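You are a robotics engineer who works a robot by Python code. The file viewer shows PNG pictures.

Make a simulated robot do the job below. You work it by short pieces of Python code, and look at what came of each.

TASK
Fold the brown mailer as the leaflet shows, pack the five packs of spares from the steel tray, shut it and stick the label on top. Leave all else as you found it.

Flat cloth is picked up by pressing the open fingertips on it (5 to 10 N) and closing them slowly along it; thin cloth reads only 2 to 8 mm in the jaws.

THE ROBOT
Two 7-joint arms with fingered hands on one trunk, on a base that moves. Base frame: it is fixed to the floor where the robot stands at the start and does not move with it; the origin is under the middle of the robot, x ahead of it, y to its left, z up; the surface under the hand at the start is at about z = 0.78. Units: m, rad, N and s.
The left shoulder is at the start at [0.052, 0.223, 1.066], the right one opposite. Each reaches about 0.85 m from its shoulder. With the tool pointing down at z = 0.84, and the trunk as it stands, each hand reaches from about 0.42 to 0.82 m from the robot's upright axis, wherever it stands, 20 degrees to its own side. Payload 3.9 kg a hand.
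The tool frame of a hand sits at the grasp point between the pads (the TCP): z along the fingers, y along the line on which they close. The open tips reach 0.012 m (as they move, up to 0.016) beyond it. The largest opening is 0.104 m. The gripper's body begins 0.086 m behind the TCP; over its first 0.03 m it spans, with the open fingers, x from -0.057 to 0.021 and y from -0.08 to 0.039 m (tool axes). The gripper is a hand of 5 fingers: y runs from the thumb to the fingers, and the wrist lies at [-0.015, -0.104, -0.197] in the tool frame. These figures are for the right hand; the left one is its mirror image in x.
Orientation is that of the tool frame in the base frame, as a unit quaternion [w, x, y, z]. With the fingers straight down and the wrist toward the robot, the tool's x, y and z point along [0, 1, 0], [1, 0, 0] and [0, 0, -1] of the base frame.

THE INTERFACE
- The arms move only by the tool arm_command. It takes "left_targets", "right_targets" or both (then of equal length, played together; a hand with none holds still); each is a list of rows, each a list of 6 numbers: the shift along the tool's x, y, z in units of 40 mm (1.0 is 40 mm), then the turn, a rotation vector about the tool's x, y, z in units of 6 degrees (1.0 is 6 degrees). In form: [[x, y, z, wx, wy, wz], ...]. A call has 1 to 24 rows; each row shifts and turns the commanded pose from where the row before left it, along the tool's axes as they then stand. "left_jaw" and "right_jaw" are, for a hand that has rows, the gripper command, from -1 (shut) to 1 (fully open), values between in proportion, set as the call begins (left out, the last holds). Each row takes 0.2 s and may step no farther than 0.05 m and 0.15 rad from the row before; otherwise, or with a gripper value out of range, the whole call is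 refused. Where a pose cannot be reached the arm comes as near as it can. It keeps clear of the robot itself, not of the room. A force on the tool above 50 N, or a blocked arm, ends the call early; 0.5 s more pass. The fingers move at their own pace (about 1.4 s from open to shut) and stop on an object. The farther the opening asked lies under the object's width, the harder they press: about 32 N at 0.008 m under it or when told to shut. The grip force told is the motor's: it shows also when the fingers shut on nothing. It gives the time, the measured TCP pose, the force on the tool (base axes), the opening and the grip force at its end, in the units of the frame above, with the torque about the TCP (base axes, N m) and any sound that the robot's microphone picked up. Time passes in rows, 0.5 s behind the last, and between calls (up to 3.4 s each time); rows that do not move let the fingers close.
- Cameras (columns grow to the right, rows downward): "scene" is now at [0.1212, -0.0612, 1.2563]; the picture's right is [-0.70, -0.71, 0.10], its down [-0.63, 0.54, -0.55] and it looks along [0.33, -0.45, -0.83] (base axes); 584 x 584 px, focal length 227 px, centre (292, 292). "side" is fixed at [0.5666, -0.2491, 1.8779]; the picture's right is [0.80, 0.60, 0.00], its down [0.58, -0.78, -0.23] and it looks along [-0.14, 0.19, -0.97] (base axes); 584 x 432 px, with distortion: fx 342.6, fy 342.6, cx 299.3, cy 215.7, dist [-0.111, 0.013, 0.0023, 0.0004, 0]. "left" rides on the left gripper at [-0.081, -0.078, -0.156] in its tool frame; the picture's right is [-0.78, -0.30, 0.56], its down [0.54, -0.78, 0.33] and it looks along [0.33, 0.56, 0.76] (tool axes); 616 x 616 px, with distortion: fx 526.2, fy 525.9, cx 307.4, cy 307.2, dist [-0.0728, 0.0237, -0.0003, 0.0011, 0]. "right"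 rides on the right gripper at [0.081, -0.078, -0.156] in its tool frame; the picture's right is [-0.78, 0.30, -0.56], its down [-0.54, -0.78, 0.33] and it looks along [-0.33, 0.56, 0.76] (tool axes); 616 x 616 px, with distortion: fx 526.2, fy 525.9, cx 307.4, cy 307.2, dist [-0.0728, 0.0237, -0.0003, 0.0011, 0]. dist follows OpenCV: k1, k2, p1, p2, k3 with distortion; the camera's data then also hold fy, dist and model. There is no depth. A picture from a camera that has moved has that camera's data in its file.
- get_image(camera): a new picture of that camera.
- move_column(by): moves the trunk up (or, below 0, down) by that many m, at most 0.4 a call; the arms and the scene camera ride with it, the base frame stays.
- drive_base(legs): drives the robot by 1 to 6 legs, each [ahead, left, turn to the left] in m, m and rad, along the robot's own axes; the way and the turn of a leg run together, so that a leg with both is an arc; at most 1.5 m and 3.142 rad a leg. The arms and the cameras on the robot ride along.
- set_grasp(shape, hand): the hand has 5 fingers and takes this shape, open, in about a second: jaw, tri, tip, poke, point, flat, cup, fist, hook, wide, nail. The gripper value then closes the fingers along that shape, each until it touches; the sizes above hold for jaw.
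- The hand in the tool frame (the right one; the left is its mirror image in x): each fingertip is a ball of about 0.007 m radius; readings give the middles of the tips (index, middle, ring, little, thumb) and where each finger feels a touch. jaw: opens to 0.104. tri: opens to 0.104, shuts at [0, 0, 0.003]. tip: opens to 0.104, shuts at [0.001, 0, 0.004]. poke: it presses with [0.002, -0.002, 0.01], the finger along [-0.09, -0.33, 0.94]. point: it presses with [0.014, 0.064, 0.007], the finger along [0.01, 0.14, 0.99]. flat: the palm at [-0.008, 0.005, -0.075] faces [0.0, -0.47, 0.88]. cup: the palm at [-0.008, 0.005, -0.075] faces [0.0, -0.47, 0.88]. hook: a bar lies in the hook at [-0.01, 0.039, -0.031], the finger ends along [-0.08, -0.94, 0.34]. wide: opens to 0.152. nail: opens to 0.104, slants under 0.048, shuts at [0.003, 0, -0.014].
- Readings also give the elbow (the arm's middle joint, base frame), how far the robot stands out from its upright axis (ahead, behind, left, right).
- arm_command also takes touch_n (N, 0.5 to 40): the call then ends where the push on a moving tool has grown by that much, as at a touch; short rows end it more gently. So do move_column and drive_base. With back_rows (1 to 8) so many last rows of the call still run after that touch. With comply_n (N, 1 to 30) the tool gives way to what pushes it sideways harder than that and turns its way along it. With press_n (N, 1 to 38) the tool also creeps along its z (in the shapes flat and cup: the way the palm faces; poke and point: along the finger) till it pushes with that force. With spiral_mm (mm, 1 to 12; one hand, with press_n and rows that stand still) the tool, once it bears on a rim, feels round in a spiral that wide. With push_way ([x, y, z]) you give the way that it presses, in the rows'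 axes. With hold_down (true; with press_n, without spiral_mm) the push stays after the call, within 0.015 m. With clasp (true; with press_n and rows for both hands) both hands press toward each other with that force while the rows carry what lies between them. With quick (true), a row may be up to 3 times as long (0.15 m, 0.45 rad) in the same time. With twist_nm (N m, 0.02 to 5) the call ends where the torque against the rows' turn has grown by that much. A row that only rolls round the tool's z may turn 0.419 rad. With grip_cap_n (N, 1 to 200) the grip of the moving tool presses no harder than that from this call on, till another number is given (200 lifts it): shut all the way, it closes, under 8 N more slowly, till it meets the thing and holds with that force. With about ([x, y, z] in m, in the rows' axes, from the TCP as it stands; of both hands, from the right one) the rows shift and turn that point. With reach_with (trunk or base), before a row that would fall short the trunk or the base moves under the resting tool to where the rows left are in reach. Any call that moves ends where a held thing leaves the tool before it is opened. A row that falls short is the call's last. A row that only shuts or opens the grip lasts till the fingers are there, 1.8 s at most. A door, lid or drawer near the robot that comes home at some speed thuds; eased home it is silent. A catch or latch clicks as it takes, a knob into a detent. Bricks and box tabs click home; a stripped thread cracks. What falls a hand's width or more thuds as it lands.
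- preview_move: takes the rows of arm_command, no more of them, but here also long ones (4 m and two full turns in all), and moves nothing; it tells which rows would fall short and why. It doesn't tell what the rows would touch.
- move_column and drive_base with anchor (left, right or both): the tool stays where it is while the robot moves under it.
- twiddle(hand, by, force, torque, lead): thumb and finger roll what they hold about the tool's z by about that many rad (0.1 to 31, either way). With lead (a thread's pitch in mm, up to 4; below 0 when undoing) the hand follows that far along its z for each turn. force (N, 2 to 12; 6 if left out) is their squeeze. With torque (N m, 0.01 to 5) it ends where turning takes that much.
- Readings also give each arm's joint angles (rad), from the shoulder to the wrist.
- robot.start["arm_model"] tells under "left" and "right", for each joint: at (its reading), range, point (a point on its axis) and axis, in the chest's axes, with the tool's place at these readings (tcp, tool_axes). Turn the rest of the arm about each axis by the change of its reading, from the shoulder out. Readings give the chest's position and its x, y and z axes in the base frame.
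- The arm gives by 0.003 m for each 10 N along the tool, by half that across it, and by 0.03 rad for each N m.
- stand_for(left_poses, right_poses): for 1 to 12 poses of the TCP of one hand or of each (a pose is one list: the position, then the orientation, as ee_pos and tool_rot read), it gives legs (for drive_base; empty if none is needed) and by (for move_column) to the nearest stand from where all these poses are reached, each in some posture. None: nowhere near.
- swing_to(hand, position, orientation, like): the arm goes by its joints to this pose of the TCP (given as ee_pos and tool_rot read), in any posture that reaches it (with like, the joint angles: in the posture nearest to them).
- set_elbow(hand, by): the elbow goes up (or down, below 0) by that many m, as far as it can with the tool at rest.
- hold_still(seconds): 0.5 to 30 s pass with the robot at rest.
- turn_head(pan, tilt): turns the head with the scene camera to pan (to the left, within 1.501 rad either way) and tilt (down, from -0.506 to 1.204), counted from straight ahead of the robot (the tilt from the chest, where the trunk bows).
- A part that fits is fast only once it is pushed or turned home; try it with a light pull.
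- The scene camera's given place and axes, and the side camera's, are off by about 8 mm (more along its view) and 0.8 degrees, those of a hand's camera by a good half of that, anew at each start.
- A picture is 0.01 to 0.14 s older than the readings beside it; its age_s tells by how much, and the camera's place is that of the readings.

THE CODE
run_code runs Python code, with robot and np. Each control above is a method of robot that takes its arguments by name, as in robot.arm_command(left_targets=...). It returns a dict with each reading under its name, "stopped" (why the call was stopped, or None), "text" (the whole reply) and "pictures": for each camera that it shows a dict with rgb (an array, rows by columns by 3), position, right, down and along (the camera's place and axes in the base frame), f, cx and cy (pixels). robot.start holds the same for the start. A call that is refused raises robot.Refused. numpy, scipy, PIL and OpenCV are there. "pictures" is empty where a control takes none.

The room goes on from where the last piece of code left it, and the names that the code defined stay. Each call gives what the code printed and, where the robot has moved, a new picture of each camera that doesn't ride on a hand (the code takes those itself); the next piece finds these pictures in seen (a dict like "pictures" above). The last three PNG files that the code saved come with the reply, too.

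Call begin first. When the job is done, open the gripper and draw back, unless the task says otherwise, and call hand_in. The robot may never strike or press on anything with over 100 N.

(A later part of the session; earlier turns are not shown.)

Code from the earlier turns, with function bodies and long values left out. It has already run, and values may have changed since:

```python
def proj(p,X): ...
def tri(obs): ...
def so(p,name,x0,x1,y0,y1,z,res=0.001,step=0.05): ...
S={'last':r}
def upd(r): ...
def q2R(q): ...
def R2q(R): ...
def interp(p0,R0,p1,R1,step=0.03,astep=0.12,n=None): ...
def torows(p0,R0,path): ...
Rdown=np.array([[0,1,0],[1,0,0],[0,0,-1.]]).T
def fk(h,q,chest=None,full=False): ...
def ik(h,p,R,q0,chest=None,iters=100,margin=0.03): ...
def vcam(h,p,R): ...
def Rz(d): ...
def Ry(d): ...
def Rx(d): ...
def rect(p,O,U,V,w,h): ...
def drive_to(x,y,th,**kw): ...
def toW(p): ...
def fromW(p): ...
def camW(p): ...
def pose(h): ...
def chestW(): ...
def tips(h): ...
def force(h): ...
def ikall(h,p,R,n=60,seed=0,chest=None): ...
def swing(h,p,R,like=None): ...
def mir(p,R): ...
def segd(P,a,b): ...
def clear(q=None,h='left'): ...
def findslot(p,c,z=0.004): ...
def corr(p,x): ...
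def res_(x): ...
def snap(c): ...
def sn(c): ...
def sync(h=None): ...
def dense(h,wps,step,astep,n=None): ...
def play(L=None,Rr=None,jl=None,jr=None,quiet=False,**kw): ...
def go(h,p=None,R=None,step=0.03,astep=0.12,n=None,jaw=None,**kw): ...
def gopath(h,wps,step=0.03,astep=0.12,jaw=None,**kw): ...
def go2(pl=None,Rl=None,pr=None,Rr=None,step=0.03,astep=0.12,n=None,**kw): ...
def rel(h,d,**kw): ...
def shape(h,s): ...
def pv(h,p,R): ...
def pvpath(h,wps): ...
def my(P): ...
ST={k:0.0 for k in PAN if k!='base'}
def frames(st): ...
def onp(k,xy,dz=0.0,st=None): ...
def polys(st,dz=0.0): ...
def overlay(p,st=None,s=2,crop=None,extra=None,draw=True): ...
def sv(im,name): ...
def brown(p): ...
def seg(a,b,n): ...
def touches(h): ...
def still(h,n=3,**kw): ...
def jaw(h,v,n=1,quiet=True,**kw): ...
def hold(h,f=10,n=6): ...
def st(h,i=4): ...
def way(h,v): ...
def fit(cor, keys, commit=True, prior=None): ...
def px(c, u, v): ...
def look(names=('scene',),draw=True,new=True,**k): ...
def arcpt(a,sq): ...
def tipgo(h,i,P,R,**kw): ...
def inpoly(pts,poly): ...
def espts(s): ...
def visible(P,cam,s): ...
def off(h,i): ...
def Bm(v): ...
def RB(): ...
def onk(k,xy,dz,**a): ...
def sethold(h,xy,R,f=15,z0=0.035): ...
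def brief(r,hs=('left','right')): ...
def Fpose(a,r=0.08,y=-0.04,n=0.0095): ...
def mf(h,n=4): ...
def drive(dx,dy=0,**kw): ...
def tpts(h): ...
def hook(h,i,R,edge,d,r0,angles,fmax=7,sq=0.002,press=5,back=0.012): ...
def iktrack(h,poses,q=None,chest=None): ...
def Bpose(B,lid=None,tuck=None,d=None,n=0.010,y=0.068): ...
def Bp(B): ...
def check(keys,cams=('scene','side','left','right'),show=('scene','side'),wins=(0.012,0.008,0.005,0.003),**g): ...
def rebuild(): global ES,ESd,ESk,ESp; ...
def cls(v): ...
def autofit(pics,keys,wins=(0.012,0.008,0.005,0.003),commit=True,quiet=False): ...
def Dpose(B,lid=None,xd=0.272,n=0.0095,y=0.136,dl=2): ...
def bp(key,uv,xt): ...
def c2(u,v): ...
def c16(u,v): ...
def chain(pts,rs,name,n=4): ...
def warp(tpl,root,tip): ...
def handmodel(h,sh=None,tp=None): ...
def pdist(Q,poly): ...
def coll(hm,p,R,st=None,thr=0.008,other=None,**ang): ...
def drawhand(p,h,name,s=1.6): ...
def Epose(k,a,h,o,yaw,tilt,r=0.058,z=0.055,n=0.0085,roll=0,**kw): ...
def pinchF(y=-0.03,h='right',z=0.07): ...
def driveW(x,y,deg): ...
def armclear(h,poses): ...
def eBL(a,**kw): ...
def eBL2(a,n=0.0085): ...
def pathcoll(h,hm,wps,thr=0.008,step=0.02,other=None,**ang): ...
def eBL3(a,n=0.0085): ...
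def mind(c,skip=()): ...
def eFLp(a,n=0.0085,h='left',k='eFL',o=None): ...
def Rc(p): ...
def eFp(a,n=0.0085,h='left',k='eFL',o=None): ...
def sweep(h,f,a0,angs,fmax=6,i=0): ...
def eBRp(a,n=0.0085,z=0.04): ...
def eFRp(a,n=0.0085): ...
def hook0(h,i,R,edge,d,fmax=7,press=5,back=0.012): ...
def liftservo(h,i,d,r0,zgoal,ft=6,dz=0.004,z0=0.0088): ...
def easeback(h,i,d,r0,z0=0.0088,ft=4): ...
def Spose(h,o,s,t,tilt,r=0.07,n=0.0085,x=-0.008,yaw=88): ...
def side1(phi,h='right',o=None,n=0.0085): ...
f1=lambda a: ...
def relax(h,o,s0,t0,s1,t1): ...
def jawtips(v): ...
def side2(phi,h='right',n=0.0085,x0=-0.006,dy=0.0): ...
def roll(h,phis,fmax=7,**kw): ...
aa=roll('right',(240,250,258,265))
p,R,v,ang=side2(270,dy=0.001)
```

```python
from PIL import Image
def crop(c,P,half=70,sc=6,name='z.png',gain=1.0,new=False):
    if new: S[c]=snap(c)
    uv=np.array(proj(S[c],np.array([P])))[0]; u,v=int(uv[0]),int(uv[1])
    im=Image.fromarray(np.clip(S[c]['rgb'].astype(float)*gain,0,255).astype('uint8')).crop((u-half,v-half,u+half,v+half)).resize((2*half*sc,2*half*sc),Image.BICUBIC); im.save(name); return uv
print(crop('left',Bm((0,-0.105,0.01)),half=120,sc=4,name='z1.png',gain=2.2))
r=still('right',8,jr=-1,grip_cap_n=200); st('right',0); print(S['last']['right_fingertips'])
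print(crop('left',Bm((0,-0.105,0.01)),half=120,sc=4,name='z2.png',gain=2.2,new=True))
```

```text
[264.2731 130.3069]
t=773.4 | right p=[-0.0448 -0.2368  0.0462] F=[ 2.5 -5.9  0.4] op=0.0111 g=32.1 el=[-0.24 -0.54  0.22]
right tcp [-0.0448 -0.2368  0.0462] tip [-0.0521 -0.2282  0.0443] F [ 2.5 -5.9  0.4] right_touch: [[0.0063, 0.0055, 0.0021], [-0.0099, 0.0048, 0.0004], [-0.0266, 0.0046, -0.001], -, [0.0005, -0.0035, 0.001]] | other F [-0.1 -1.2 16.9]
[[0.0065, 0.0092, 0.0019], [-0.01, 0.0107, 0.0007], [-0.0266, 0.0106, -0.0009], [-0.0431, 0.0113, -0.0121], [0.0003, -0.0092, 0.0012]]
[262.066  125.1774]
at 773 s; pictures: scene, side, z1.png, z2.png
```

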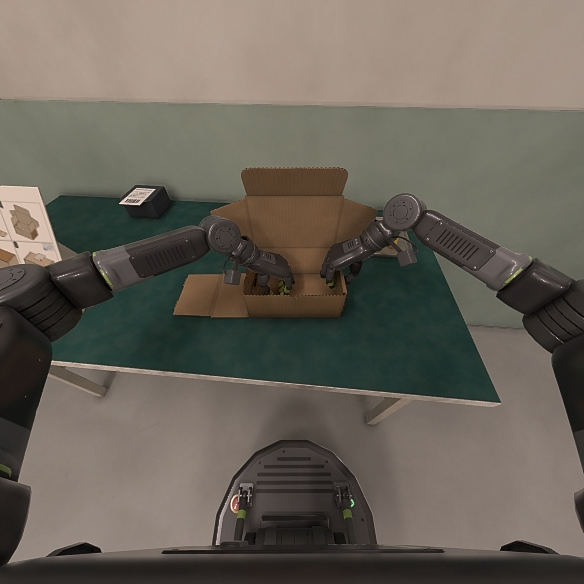

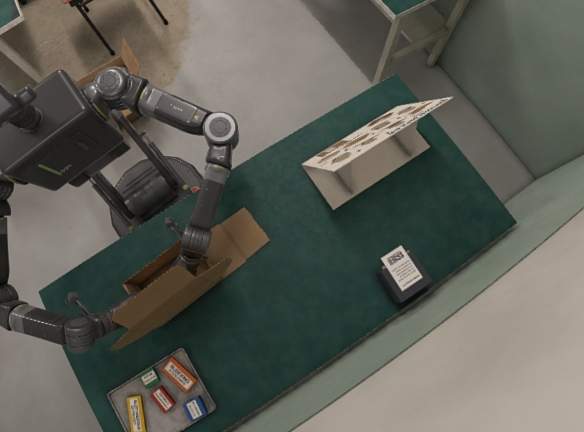

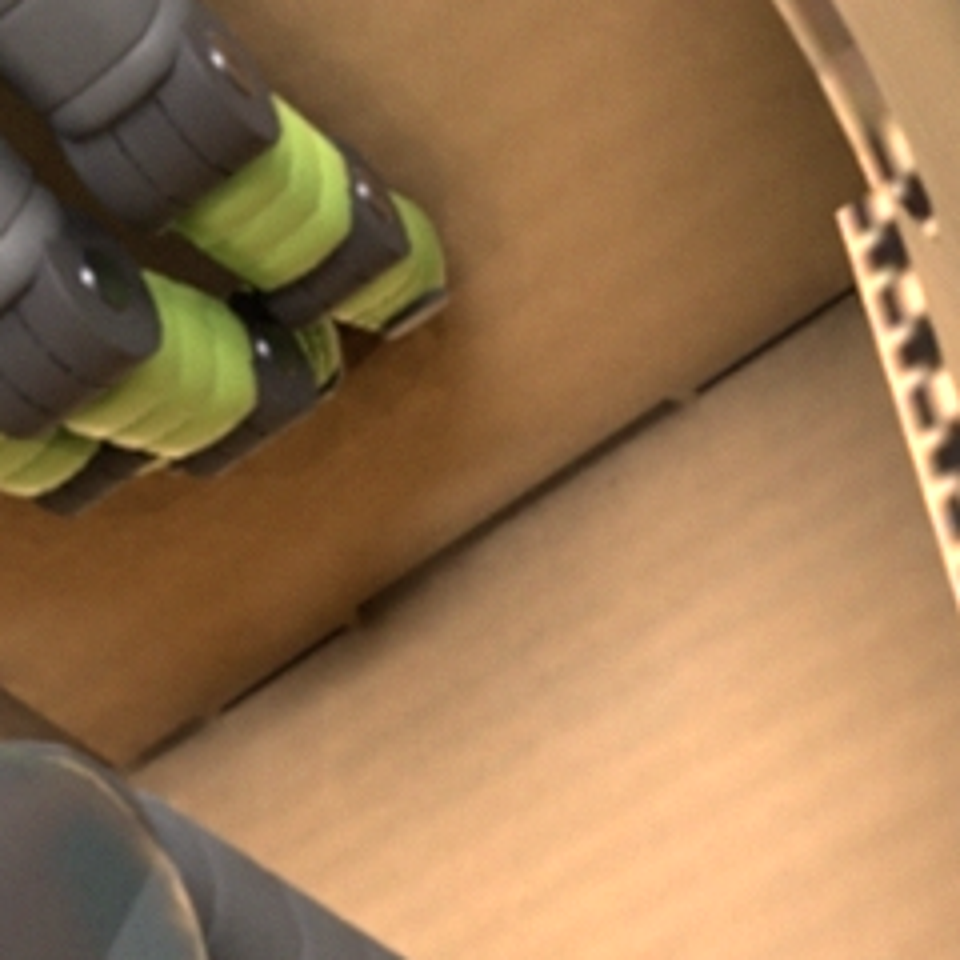

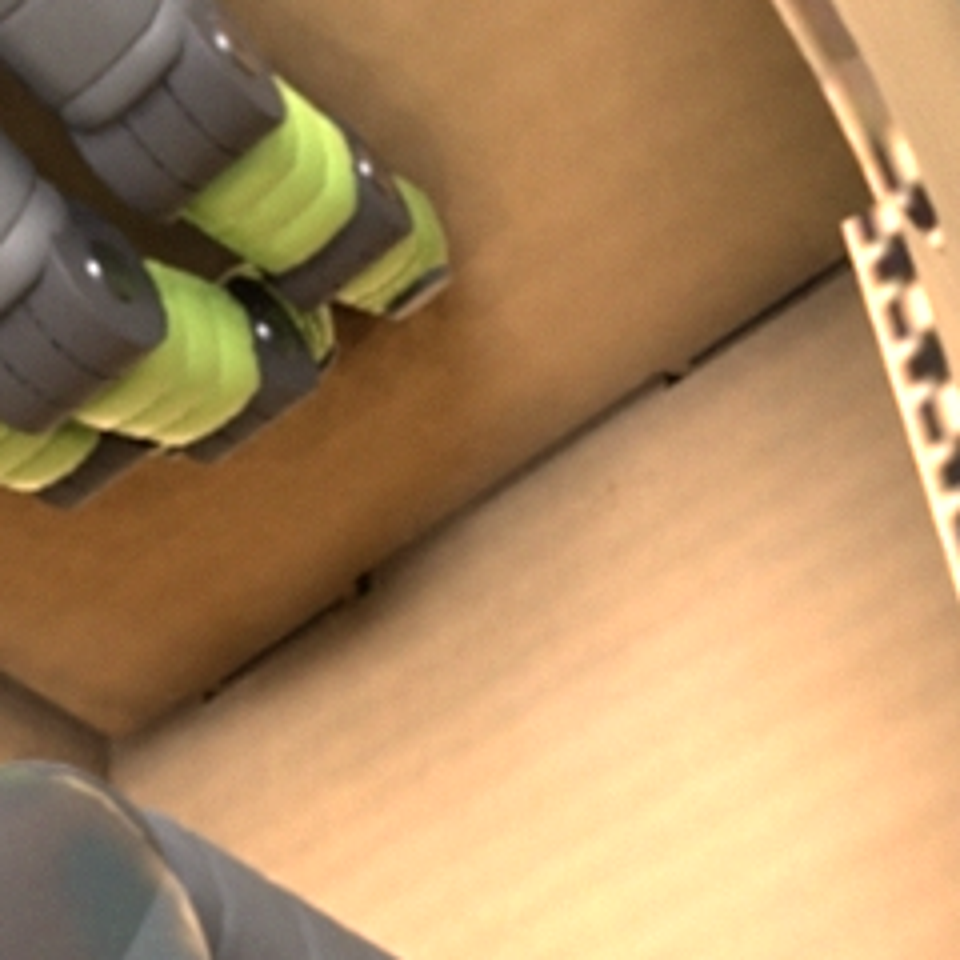

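```python
print(r['text']); print([k for k in r.keys()])
r=still('right',5,jr=-0.65); st('right',0); print(S['last']['right_fingertips'])
print(crop('left',Bm((0,-0.105,0.01)),half=120,sc=4,name='z2.png',gain=2.2,new=True))
```

```text
time: 773.4
left_ee_pos: [0.2301, -0.3994, 0.7947]
left_tool_rot: [0.001, 0.999, -0.035, 0.001]
left_contact_force: [-0.5, -1.1, 16.9]
left_mean force: [-0.46, -1.32, 15.93]
left_still pressing with: 16
left_wrist_torque: [0.29, 0.03, 0.01]
left_opening: 0.0179
left_finger_force: 0.0
left_shape: jaw
left_fingertips: [[-0.0057, 0.0158, 0.0037], [0.0103, 0.0155, 0.0043], [0.0279, 0.0153, -0.0004], [0.0429, 0.0177, -0.0119], [0.0001, -0.0164, 0.0026]]
left_touch: [[-0.0096, 0.0152, 0.0123], [0.0057, 0.0133, 0.012], -, -, [-0.0038, -0.0191, 0.0118]]
left_joint angles: [1.524, 0.567, -1.527, 1.492, 1.759, -0.934, -0.592]
left_elbow: [0.1164, -0.0243, 1.0178]
right_ee_pos: [0.1903, -0.5556, 0.8262]
right_tool_rot: [-0.002, 0.123, 0.992, -0.001]
right_contact_force: [0.4, -6.4, 0.4]
right_mean force: [-0.32, -6.01, 0.58]
right_wrist_torque: [0.0, 0.0, 0.09]
right_opening: 0.0111
right_finger_force: 32.1
right_shape: jaw
right_fingertips: [[0.0065, 0.0092, 0.0019], [-0.01, 0.0107, 0.0007], [-0.0266, 0.0106, -0.0009], [-0.0431, 0.0113, -0.0121], [0.0003, -0.0092, 0.0012]]
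right_touch: [[0.0063, 0.0055, 0.0021], [-0.0099, 0.0048, 0.0004], [-0.0266, 0.0046, -0.001], -, [0.0005, -0.0035, 0.001]]
right_joint angles: [1.433, 0.654, -1.265, 1.435, 1.824, -1.248, -0.894]
right_elbow: [-0.0956, -0.7808, 1.0006]
right joints allow a turn about the tool's z of: [3.665, -2.094]
trunk travel left (down, up): [-0.192, 0.2]
robot x, y, heading: [-0.3005, -0.3099, -0.249]
stands out: [0.603, 0.418, 0.449, 0.485]
chest position: [-0.2892, -0.3156, 1.0744]
chest axes: [[0.9592, -0.244, -0.1429], [0.2467, 0.9691, 0.0015], [0.1381, -0.0367, 0.9897]]
head pan, tilt: [0.0, 0.75]
['stopped', 'text', 'time', 'left_ee_pos', 'left_tool_rot', 'left_contact_force', 'left_mean force', 'left_still pressing with', 'left_wrist_torque', 'left_opening', 'left_finger_force', 'left_shape', 'left_fingertips', 'left_touch', 'left_joint angles', 'left_elbow', 'right_ee_pos', 'right_tool_rot', 'right_contact_force', 'right_mean force', 'right_wrist_torque', 'right_opening', 'right_finger_force', 'right_shape', 'right_fingertips', 'right_touch', 'right_joint angles', 'right_elbow', "right joints allow a turn about the tool's z of", 'trunk travel left (down, up)', 'robot x, y, heading', 'stands out', 'chest position', 'chest axes', 'head pan, tilt', 'pictures']
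t=776.4 | right p=[-0.0447 -0.2373  0.0467] F=[-0.5  0.2  0.4] op=0.0190 g=0.1 el=[-0.24 -0.55  0.22]
right tcp [-0.0447 -0.2373  0.0467] tip [-0.0521 -0.2218  0.0422] F [-0.5  0.2  0.4] None | other F [ 0.1 -2.  15.9]
[[0.006, 0.0161, 0.0045], [-0.0113, 0.0161, 0.0043], [-0.0283, 0.0167, -0.0004], [-0.0433, 0.0178, -0.0116], [0.0, -0.017, 0.0029]]
[262.2056 127.532 ]
at 776 s; pictures: scene, side, z2.png
```

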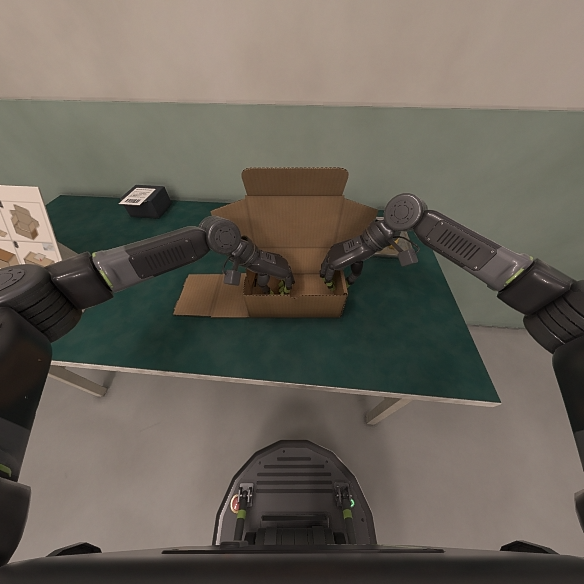

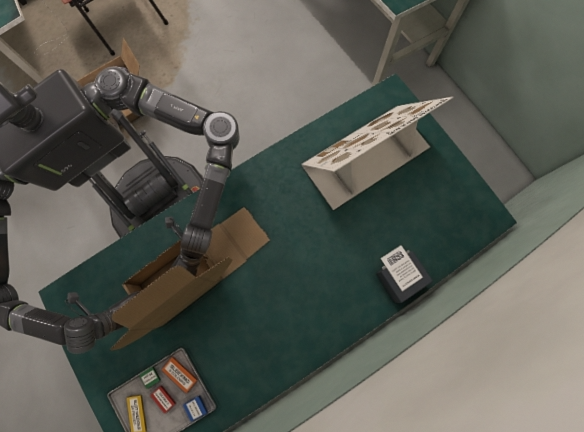

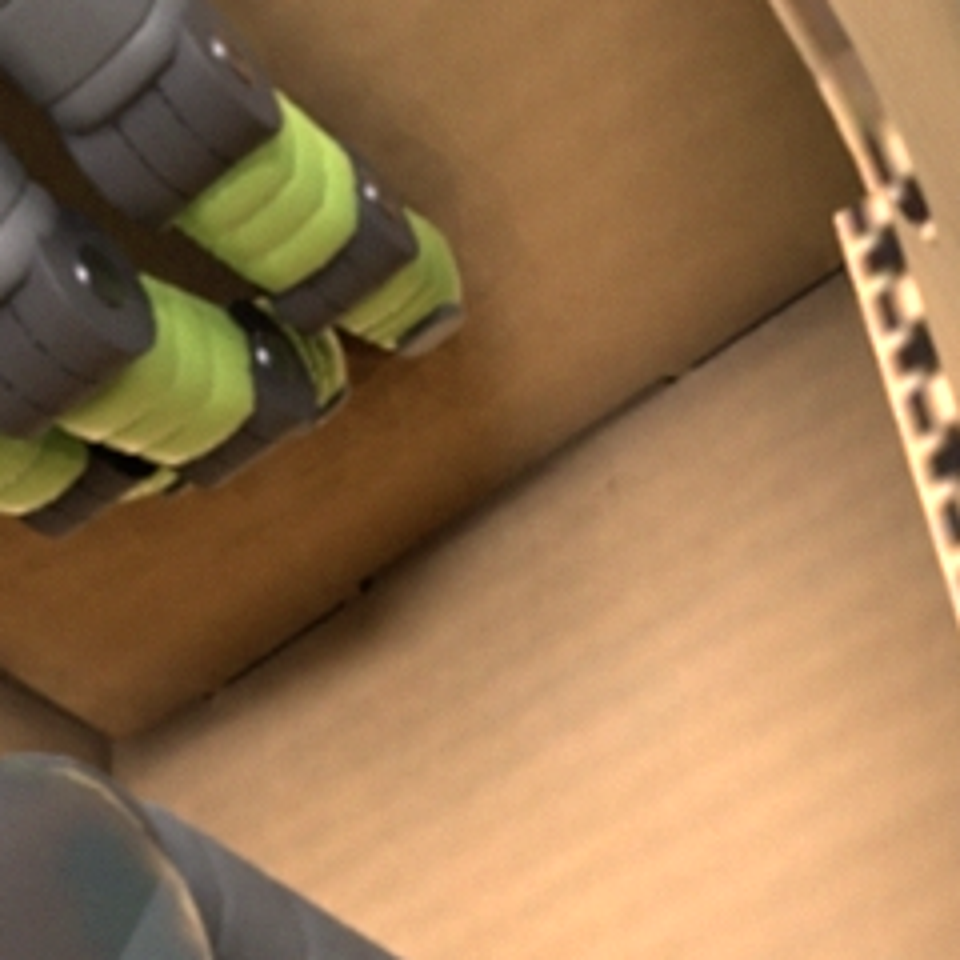

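```python
LOG=[]
def upd(r):
    if 'left_ee_pos' in r: S['last']=r
    known=('time','left_','right_','trunk','robot x','stands out','chest','head pan','left joints allow','right joints allow','stopped in')
    for l in r.get('text','').split('\n'):
        if l and not l.startswith(known) and 'out of reach' not in l: LOG.append((r.get('time'),l)); print('  ** ',l)
    return r
p,R,v,ang=side2(270,dy=0.0025); hm=handmodel('right','jaw',jawtips(-0.8))
for z in (0.04,0.034,0.028,0.022):
    q=p.copy(); q[2]=z; print(z,[c for c in coll(hm,q,R,thr=0.006,**ang) if c[1] in('palm','palm_tip','thumb','wrist')])
q=p.copy(); q[2]=0.028
go('right',q,R,step=0.004,touch_n=5)
r=still('right',8,jr=-1); st('right',0); print(S['last']['right_fingertips'])
print(crop('left',Bm((0,-0.105,0.01)),half=120,sc=4,name='z2.png',gain=2.2,new=True))
```

```text
0.04 [('eFR', 'thumb', 3.1), ('sR', 'thumb', 5.3)]
0.034 [('eFR', 'thumb', 3.1), ('sR', 'thumb', 5.3)]
0.028 [('eFR', 'thumb', 3.2), ('sR', 'palm', 5.8), ('sR', 'thumb', 5.3), ('pR', 'palm', 3.7), ('iR', 'palm', 3.7)]
0.022 [('eFR', 'thumb', 3.2), ('eBR', 'palm', 5.4), ('sR', 'palm', 0.5), ('sR', 'thumb', 5.3), ('pR', 'palm', -2.2), ('iR', 'palm', -2.2)]
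t=777.8 | right p=[-0.0458 -0.2383  0.028 ] F=[-0.4  0.3 -0.2] op=0.0190 g=0.0 el=[-0.25 -0.55  0.21]
t=780.8 | right p=[-0.046  -0.2368  0.0289] F=[0.7 2.2 0. ] op=0.0013 g=32.9 el=[-0.24 -0.54  0.21]
right tcp [-0.046  -0.2368  0.0289] tip [-0.0526 -0.2293  0.0245] F [0.7 2.2 0. ] right_touch: [[0.0055, 0.0049, 0.004], [-0.0091, 0.0042, 0.0041], [-0.0272, 0.0041, 0.0014], [-0.0426, 0.0045, -0.0118], [0.0008, -0.0044, 0.0034]] | other F [ 1.1 -1.9 16.2]
[[0.0059, 0.0081, 0.0044], [-0.0102, 0.0093, 0.0039], [-0.0277, 0.0085, 0.0008], [-0.0433, 0.0072, -0.0126], [0.0008, -0.0089, 0.0032]]
[264.8988 128.3429]
at 781 s; pictures: scene, side, z2.png
```

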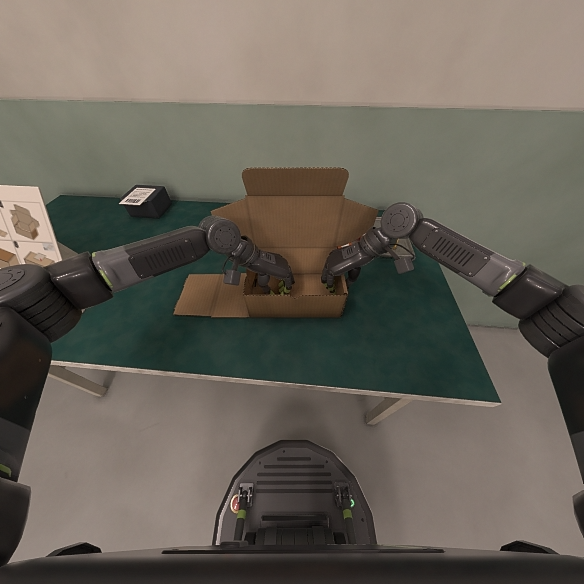

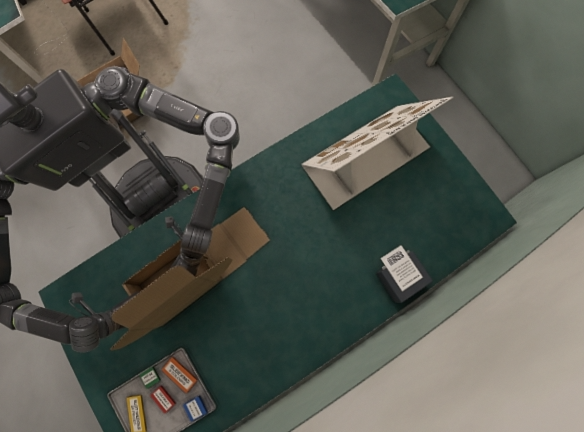

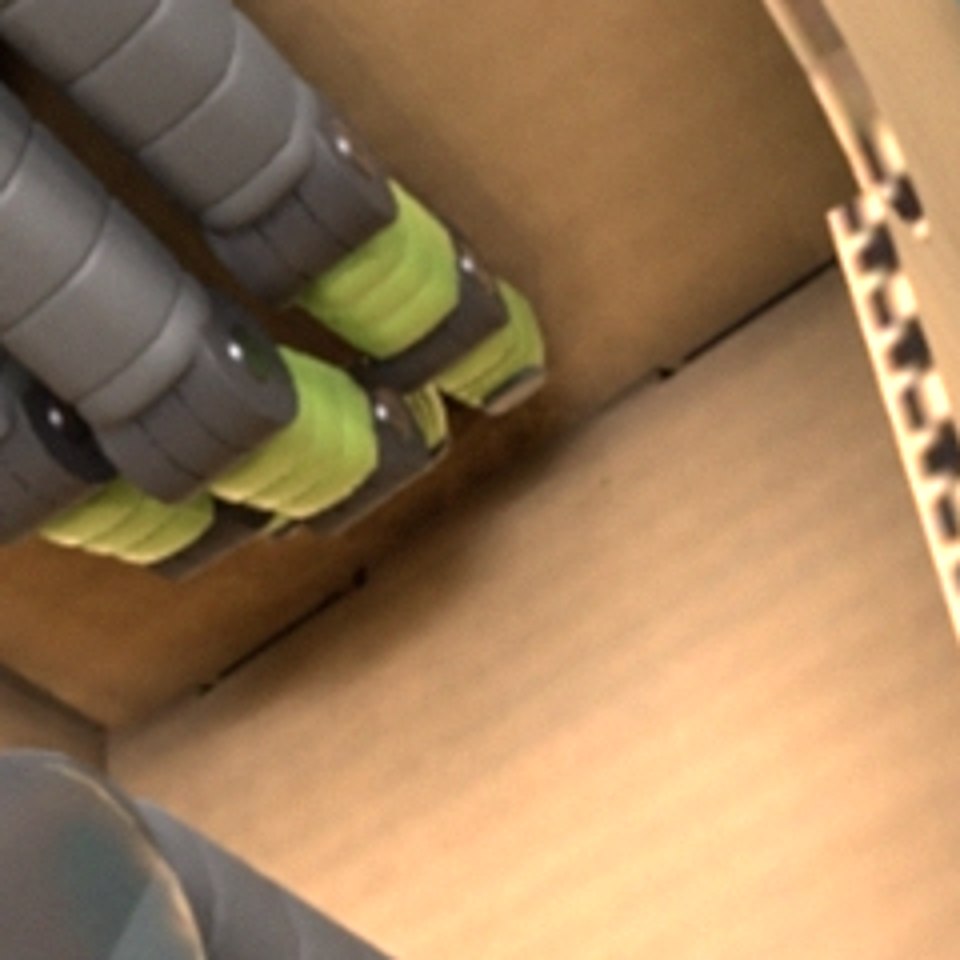

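```python
jaw('right',-0.2,6); st('right',0)
rel('right',(0,0,0.11),quiet=True); rel('right',RB()@[-0.01,-0.05,0.01],quiet=True)
ST.update(sR=90,pR=90,iR=90,eFR=90,eBR=90)
check(['x','y','yaw','sR','B','lid','F','tuck'],show=('right','scene'))
crop('left',Bm((0,-0.105,0.03)),half=160,sc=3,name='z2.png',gain=2.0)
```

```text
right tcp [-0.0456 -0.2383  0.0288] tip [-0.0542 -0.2104  0.0248] F [ 0.4 -0.5  0.1] None | other F [-0.1 -1.  16.6]
{'x': -0.0477, 'y': -0.1212, 'yaw': 4.5, 'sR': 89.6, 'B': 87.3, 'lid': 4.5, 'F': 87.9, 'tuck': 24.6} {'sR': 62, 'B': 57, 'lid': 44, 'F': 171, 'tuck': 56} [[0.1, 0.4, -0.5], [0.3, 0.2, 0.2], [-1.0, -0.2, 0.9], [0.6, -0.4, -0.5]]
at 786 s; pictures: scene, side, right_o.png, scene_o.png, z2.png
```

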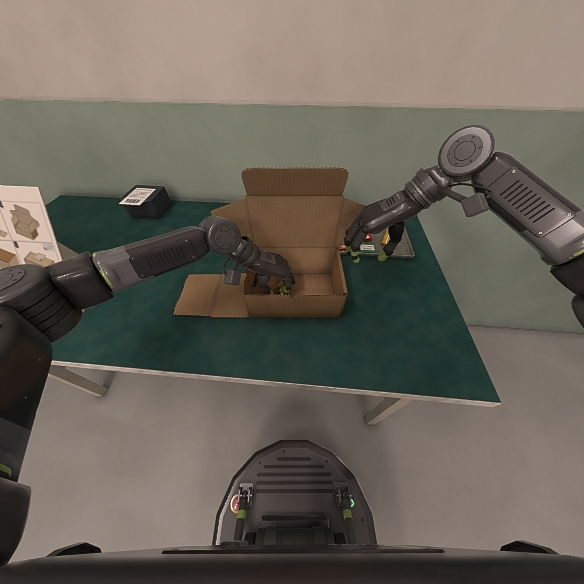

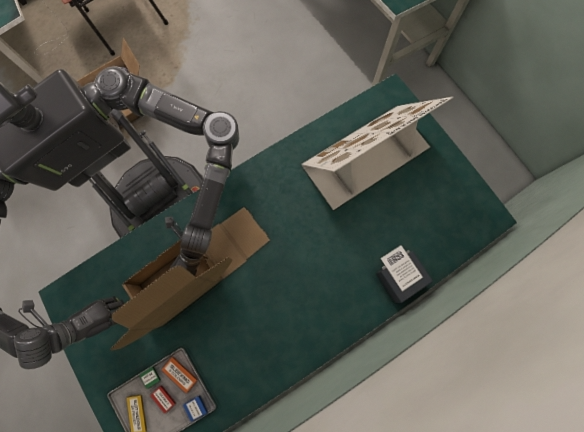

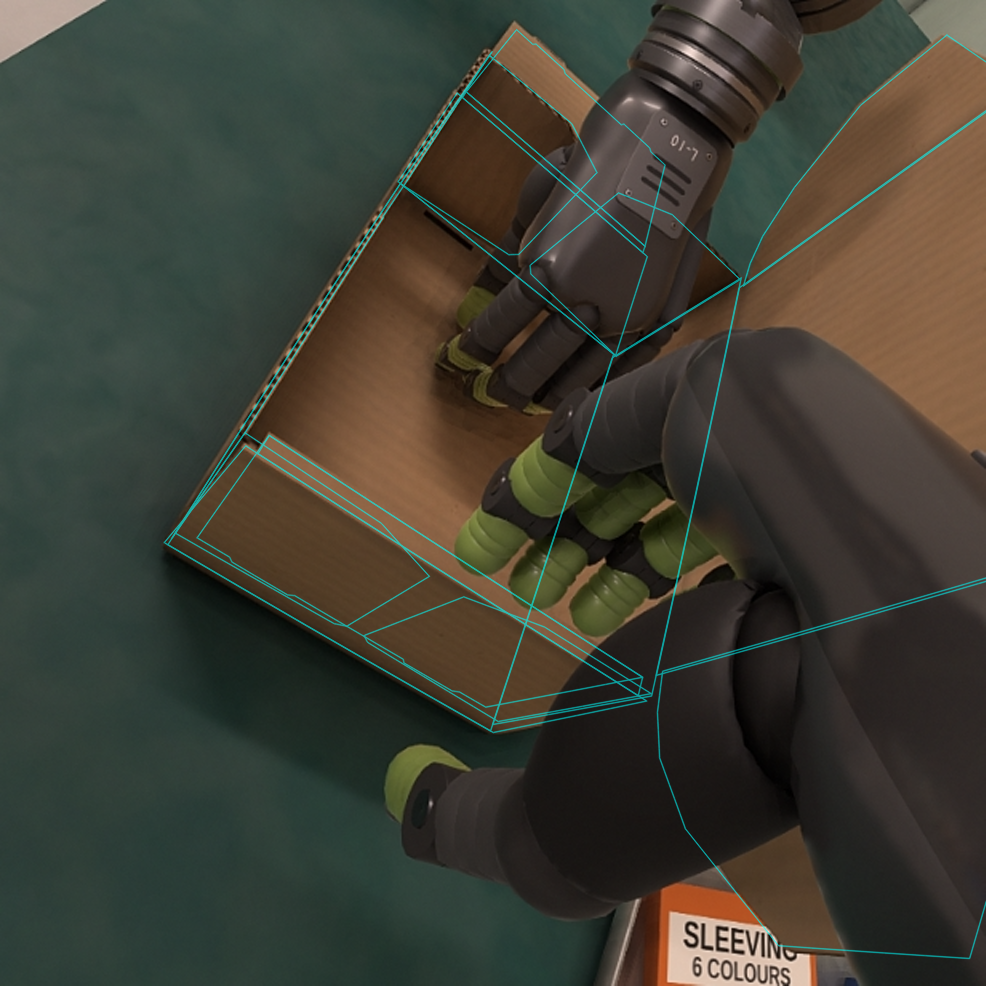

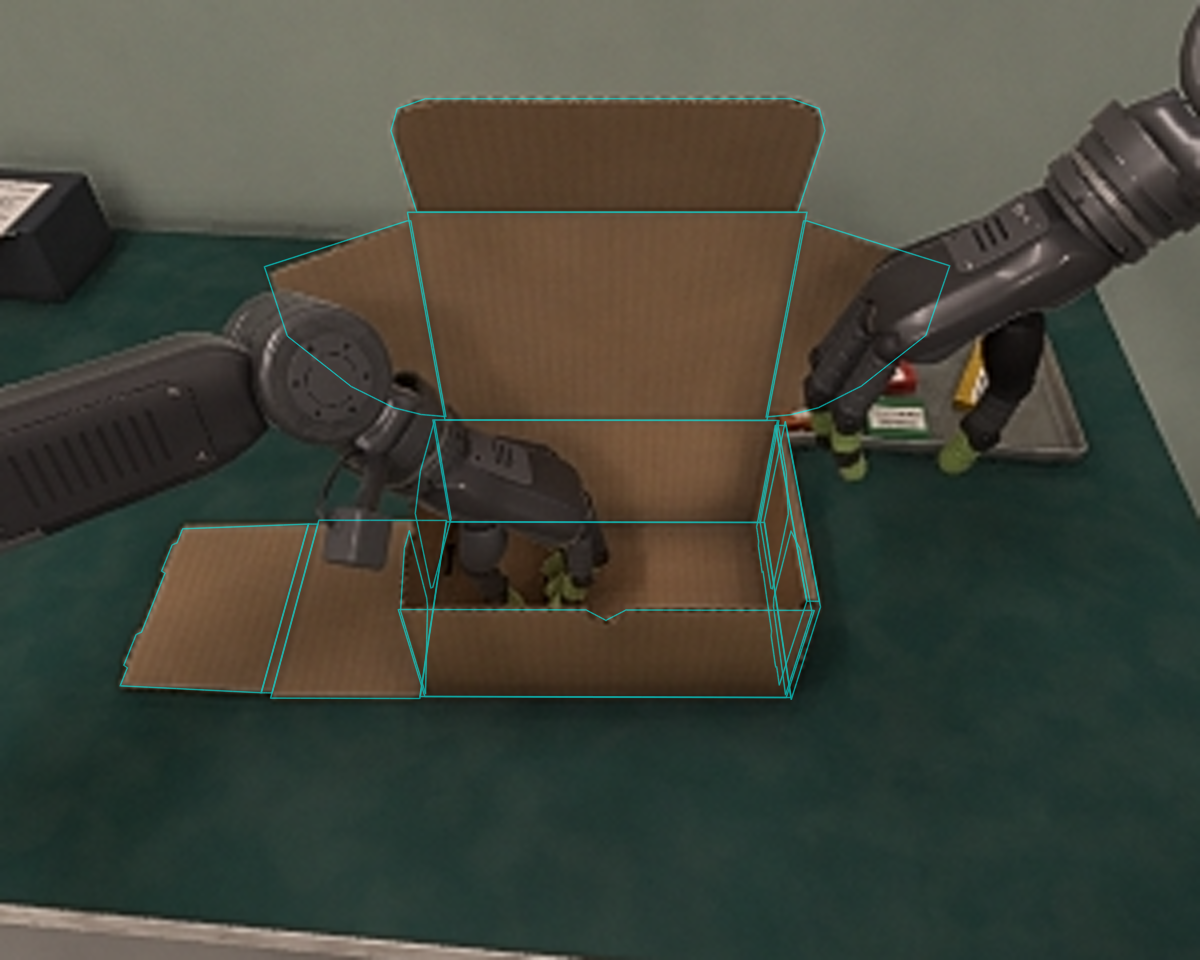

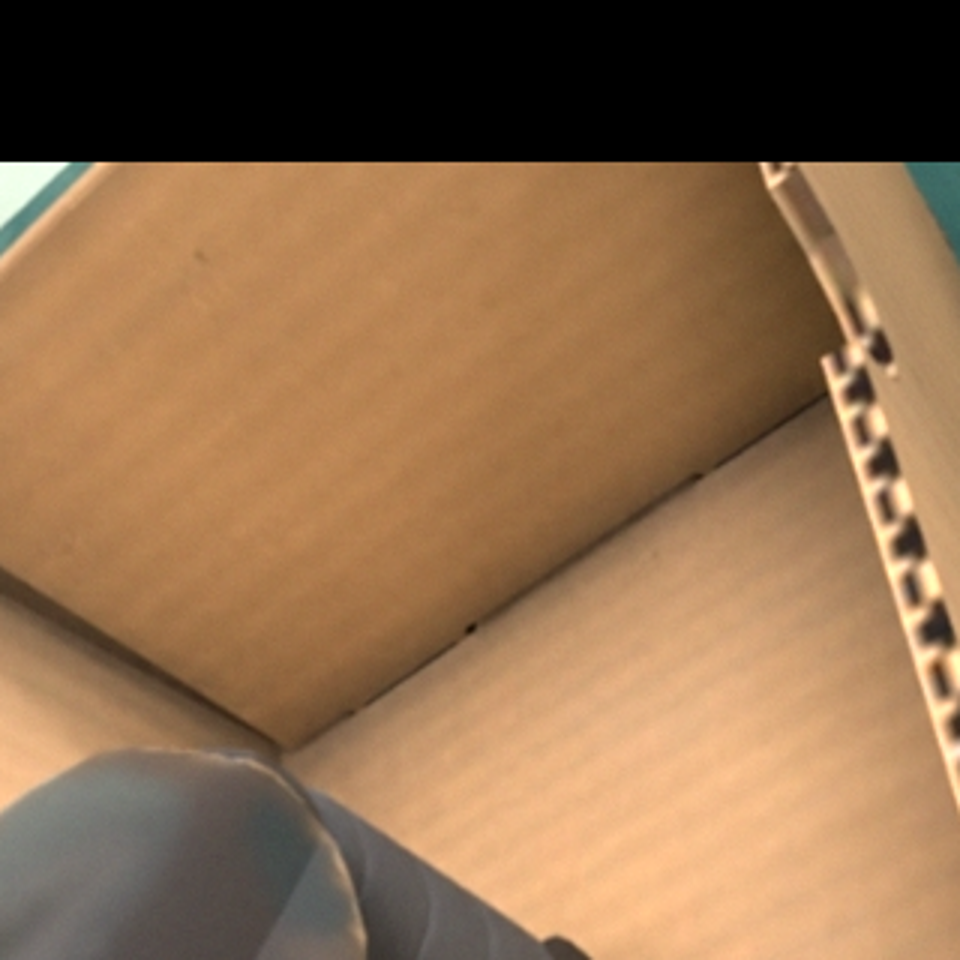

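```python
sync('left'); rel('left',(0,0,0.02),step=0.01,quiet=True); rel('left',RB()@[-0.012,-0.01,0.0],quiet=True); rel('left',(0,0,0.11),quiet=True); rel('left',RB()@[-0.02,0.12,0.0],quiet=True)
Rw=RB()@Rz(90)@Rdown
go('right',Bm((-0.004,-0.1145,0.13)),Rw,quiet=True); go('right',Bm((-0.004,-0.1145,0.055)),Rw,step=0.015,quiet=True)
still('right',8,jr=-1,grip_cap_n=15); st('right',0)
rel('right',RB()@[0,-0.09,0.001],step=0.008); 
jaw('right',-0.3,6,grip_cap_n=200); rel('right',(0,0,0.075),quiet=True)
c=Bm((0,-0.09,0))
check(['x','y','yaw','B','lid','F'],show=('scene','side'),x=c[0],y=c[1])
```

```text
t=797.7 | right p=[-0.0427 -0.2347  0.06  ] F=[-0.1 -0.3  0. ] op=0.0018 g=15.5 el=[-0.24 -0.54  0.22]
right tcp [-0.0427 -0.2347  0.06  ] tip [-0.0483 -0.2296  0.0563] F [-0.1 -0.3  0. ] right_touch: [[0.0044, 0.0014, 0.0042], [-0.0111, -0.0006, 0.0041], [-0.0274, -0.0012, 0.0012], [-0.0438, -0.0026, -0.0118], [-0.0002, -0.0098, 0.0025]] | other F [0.2 0.1 0.2]
t=800.5 | right p=[-0.0354 -0.3253  0.0609] F=[-0.3  0.6  0.1] op=0.0006 g=15.1 el=[-0.27 -0.59  0.23]
{'x': -0.0285, 'y': -0.2102, 'yaw': -0.3, 'B': 90.0, 'lid': 0.4, 'F': 89.6} {'B': 46, 'lid': 41, 'F': 130} [[0.7, 0.9, 0.5], [0.3, -0.2, 0.0], [0.2, -0.1, 0.8], [-1.2, -0.6, -0.2]]
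at 804 s; pictures: scene, side, scene_o.png, side_o.png
```

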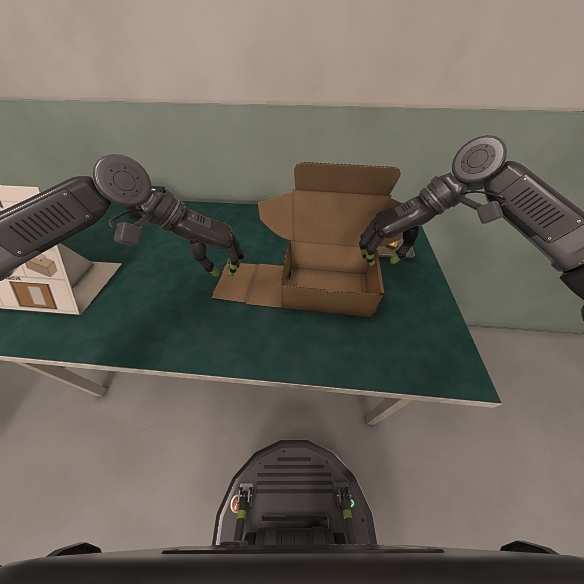

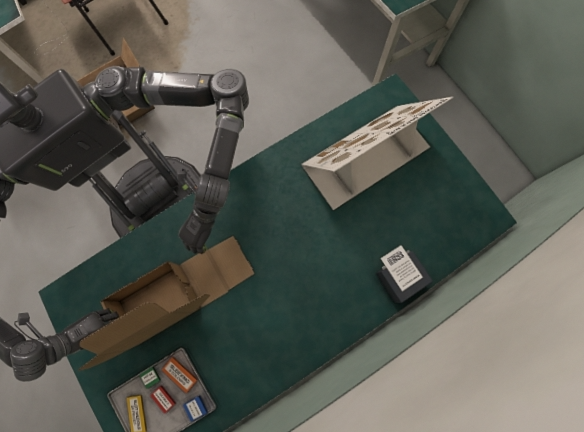

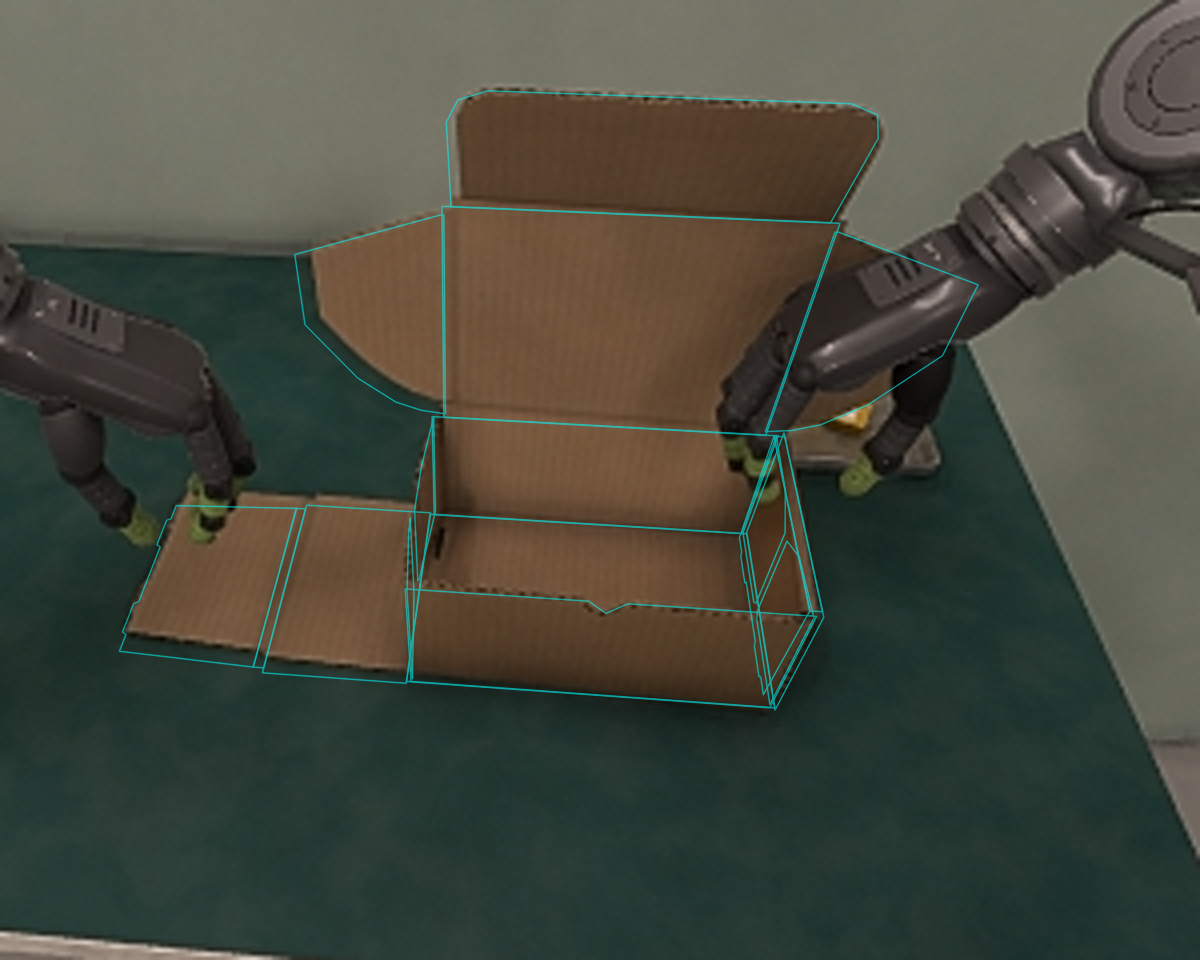

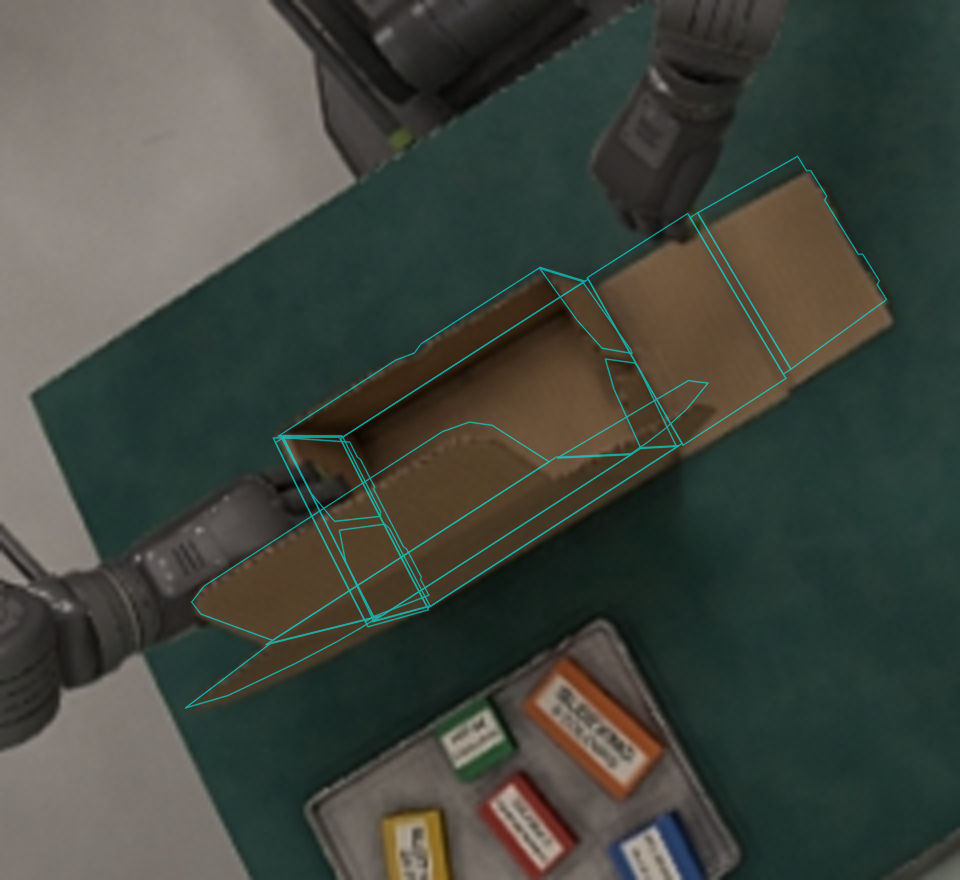

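```python
check(['x','y','yaw','B','lid','F'],show=('side',),x=-0.022,y=-0.211,yaw=-2.6,B=86.5,lid=5.5,F=88)
rel('right',RB()@[-0.03,0,0.0],quiet=True)
drive(0.03,-0.01)
check(['x','y','yaw'],show=('scene',))
jaw('right',-0.7,5); hmJR=handmodel('right'); Rh=RB()@Rz(80)@Rdown
for yy in (-0.04,-0.05,-0.055):
    p=Bm((-0.008,yy,0.014)); print(yy,[c for c in coll(hmJR,p,Rh,thr=0.02) if c[0] not in('base','table')])
wr=[(Bm((-0.025,-0.1,0.14)),Rh),(Bm((-0.02,-0.045,0.12)),Rh),(Bm((-0.008,-0.048,0.035)),Rh)]
print(pathcoll('right',hmJR,wr,0.02))
```

```text
{'x': -0.0253, 'y': -0.2106, 'yaw': -2.6, 'B': 84.1, 'lid': 9.1, 'F': 89.1} {'B': 60, 'lid': 46, 'F': 174} [[-0.1, 0.2, -0.5], [0.2, 0.7, 0.0], [0.9, 0.2, 0.6], [-1.0, -1.1, -0.2]]
[-0.5591 -0.1719  0.    ] 4.847942460268666 None
{'x': -0.0253, 'y': -0.2108, 'yaw': -2.6} {} [[0.1, 0.1, -0.3], [0.3, 0.7, 0.0], [0.5, -0.1, 0.8], [-0.9, -0.6, -0.1]]
-0.04 [('sR', 'wrist', 19.8), ('pR', 'palm_tip', 19.1), ('pR', 'wrist', 16.2), ('iR', 'palm_tip', 19.1), ('iR', 'wrist', 16.2)]
-0.05 [('eFR', 'thumb', 15.1), ('sR', 'palm_tip', 17.4), ('sR', 'thumb', 19.5), ('sR', 'wrist', 15.0), ('pR', 'palm', 16.8), ('pR', 'palm_tip', 13.8), ('pR', 'thumb', 14.0), ('pR', 'wrist', 12.6), ('iR', 'palm', 16.8), ('iR', 'palm_tip', 13.8), ('iR', 'thumb', 12.5), ('iR', 'wrist', 12.6)]
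-0.055 [('eFR', 'thumb', 10.1), ('eBR', 'palm', 19.3), ('eBR', 'palm_tip', 19.0), ('sR', 'palm', 18.1), ('sR', 'palm_tip', 14.8), ('sR', 'thumb', 14.5), ('sR', 'wrist', 13.2), ('pR', 'palm', 13.7), ('pR', 'palm_tip', 11.9), ('pR', 'thumb', 9.0), ('pR', 'wrist', 11.5), ('iR', 'palm', 13.7), ('iR', 'palm_tip', 11.9), ('iR', 'thumb', 7.5), ('iR', 'wrist', 11.5)]
{('pR', 'thumb'): 15.1, ('iR', 'thumb'): 14.6, ('eFR', 'thumb'): 17.1}
at 808 s; pictures: scene, side, side_o.png, scene_o.png
```

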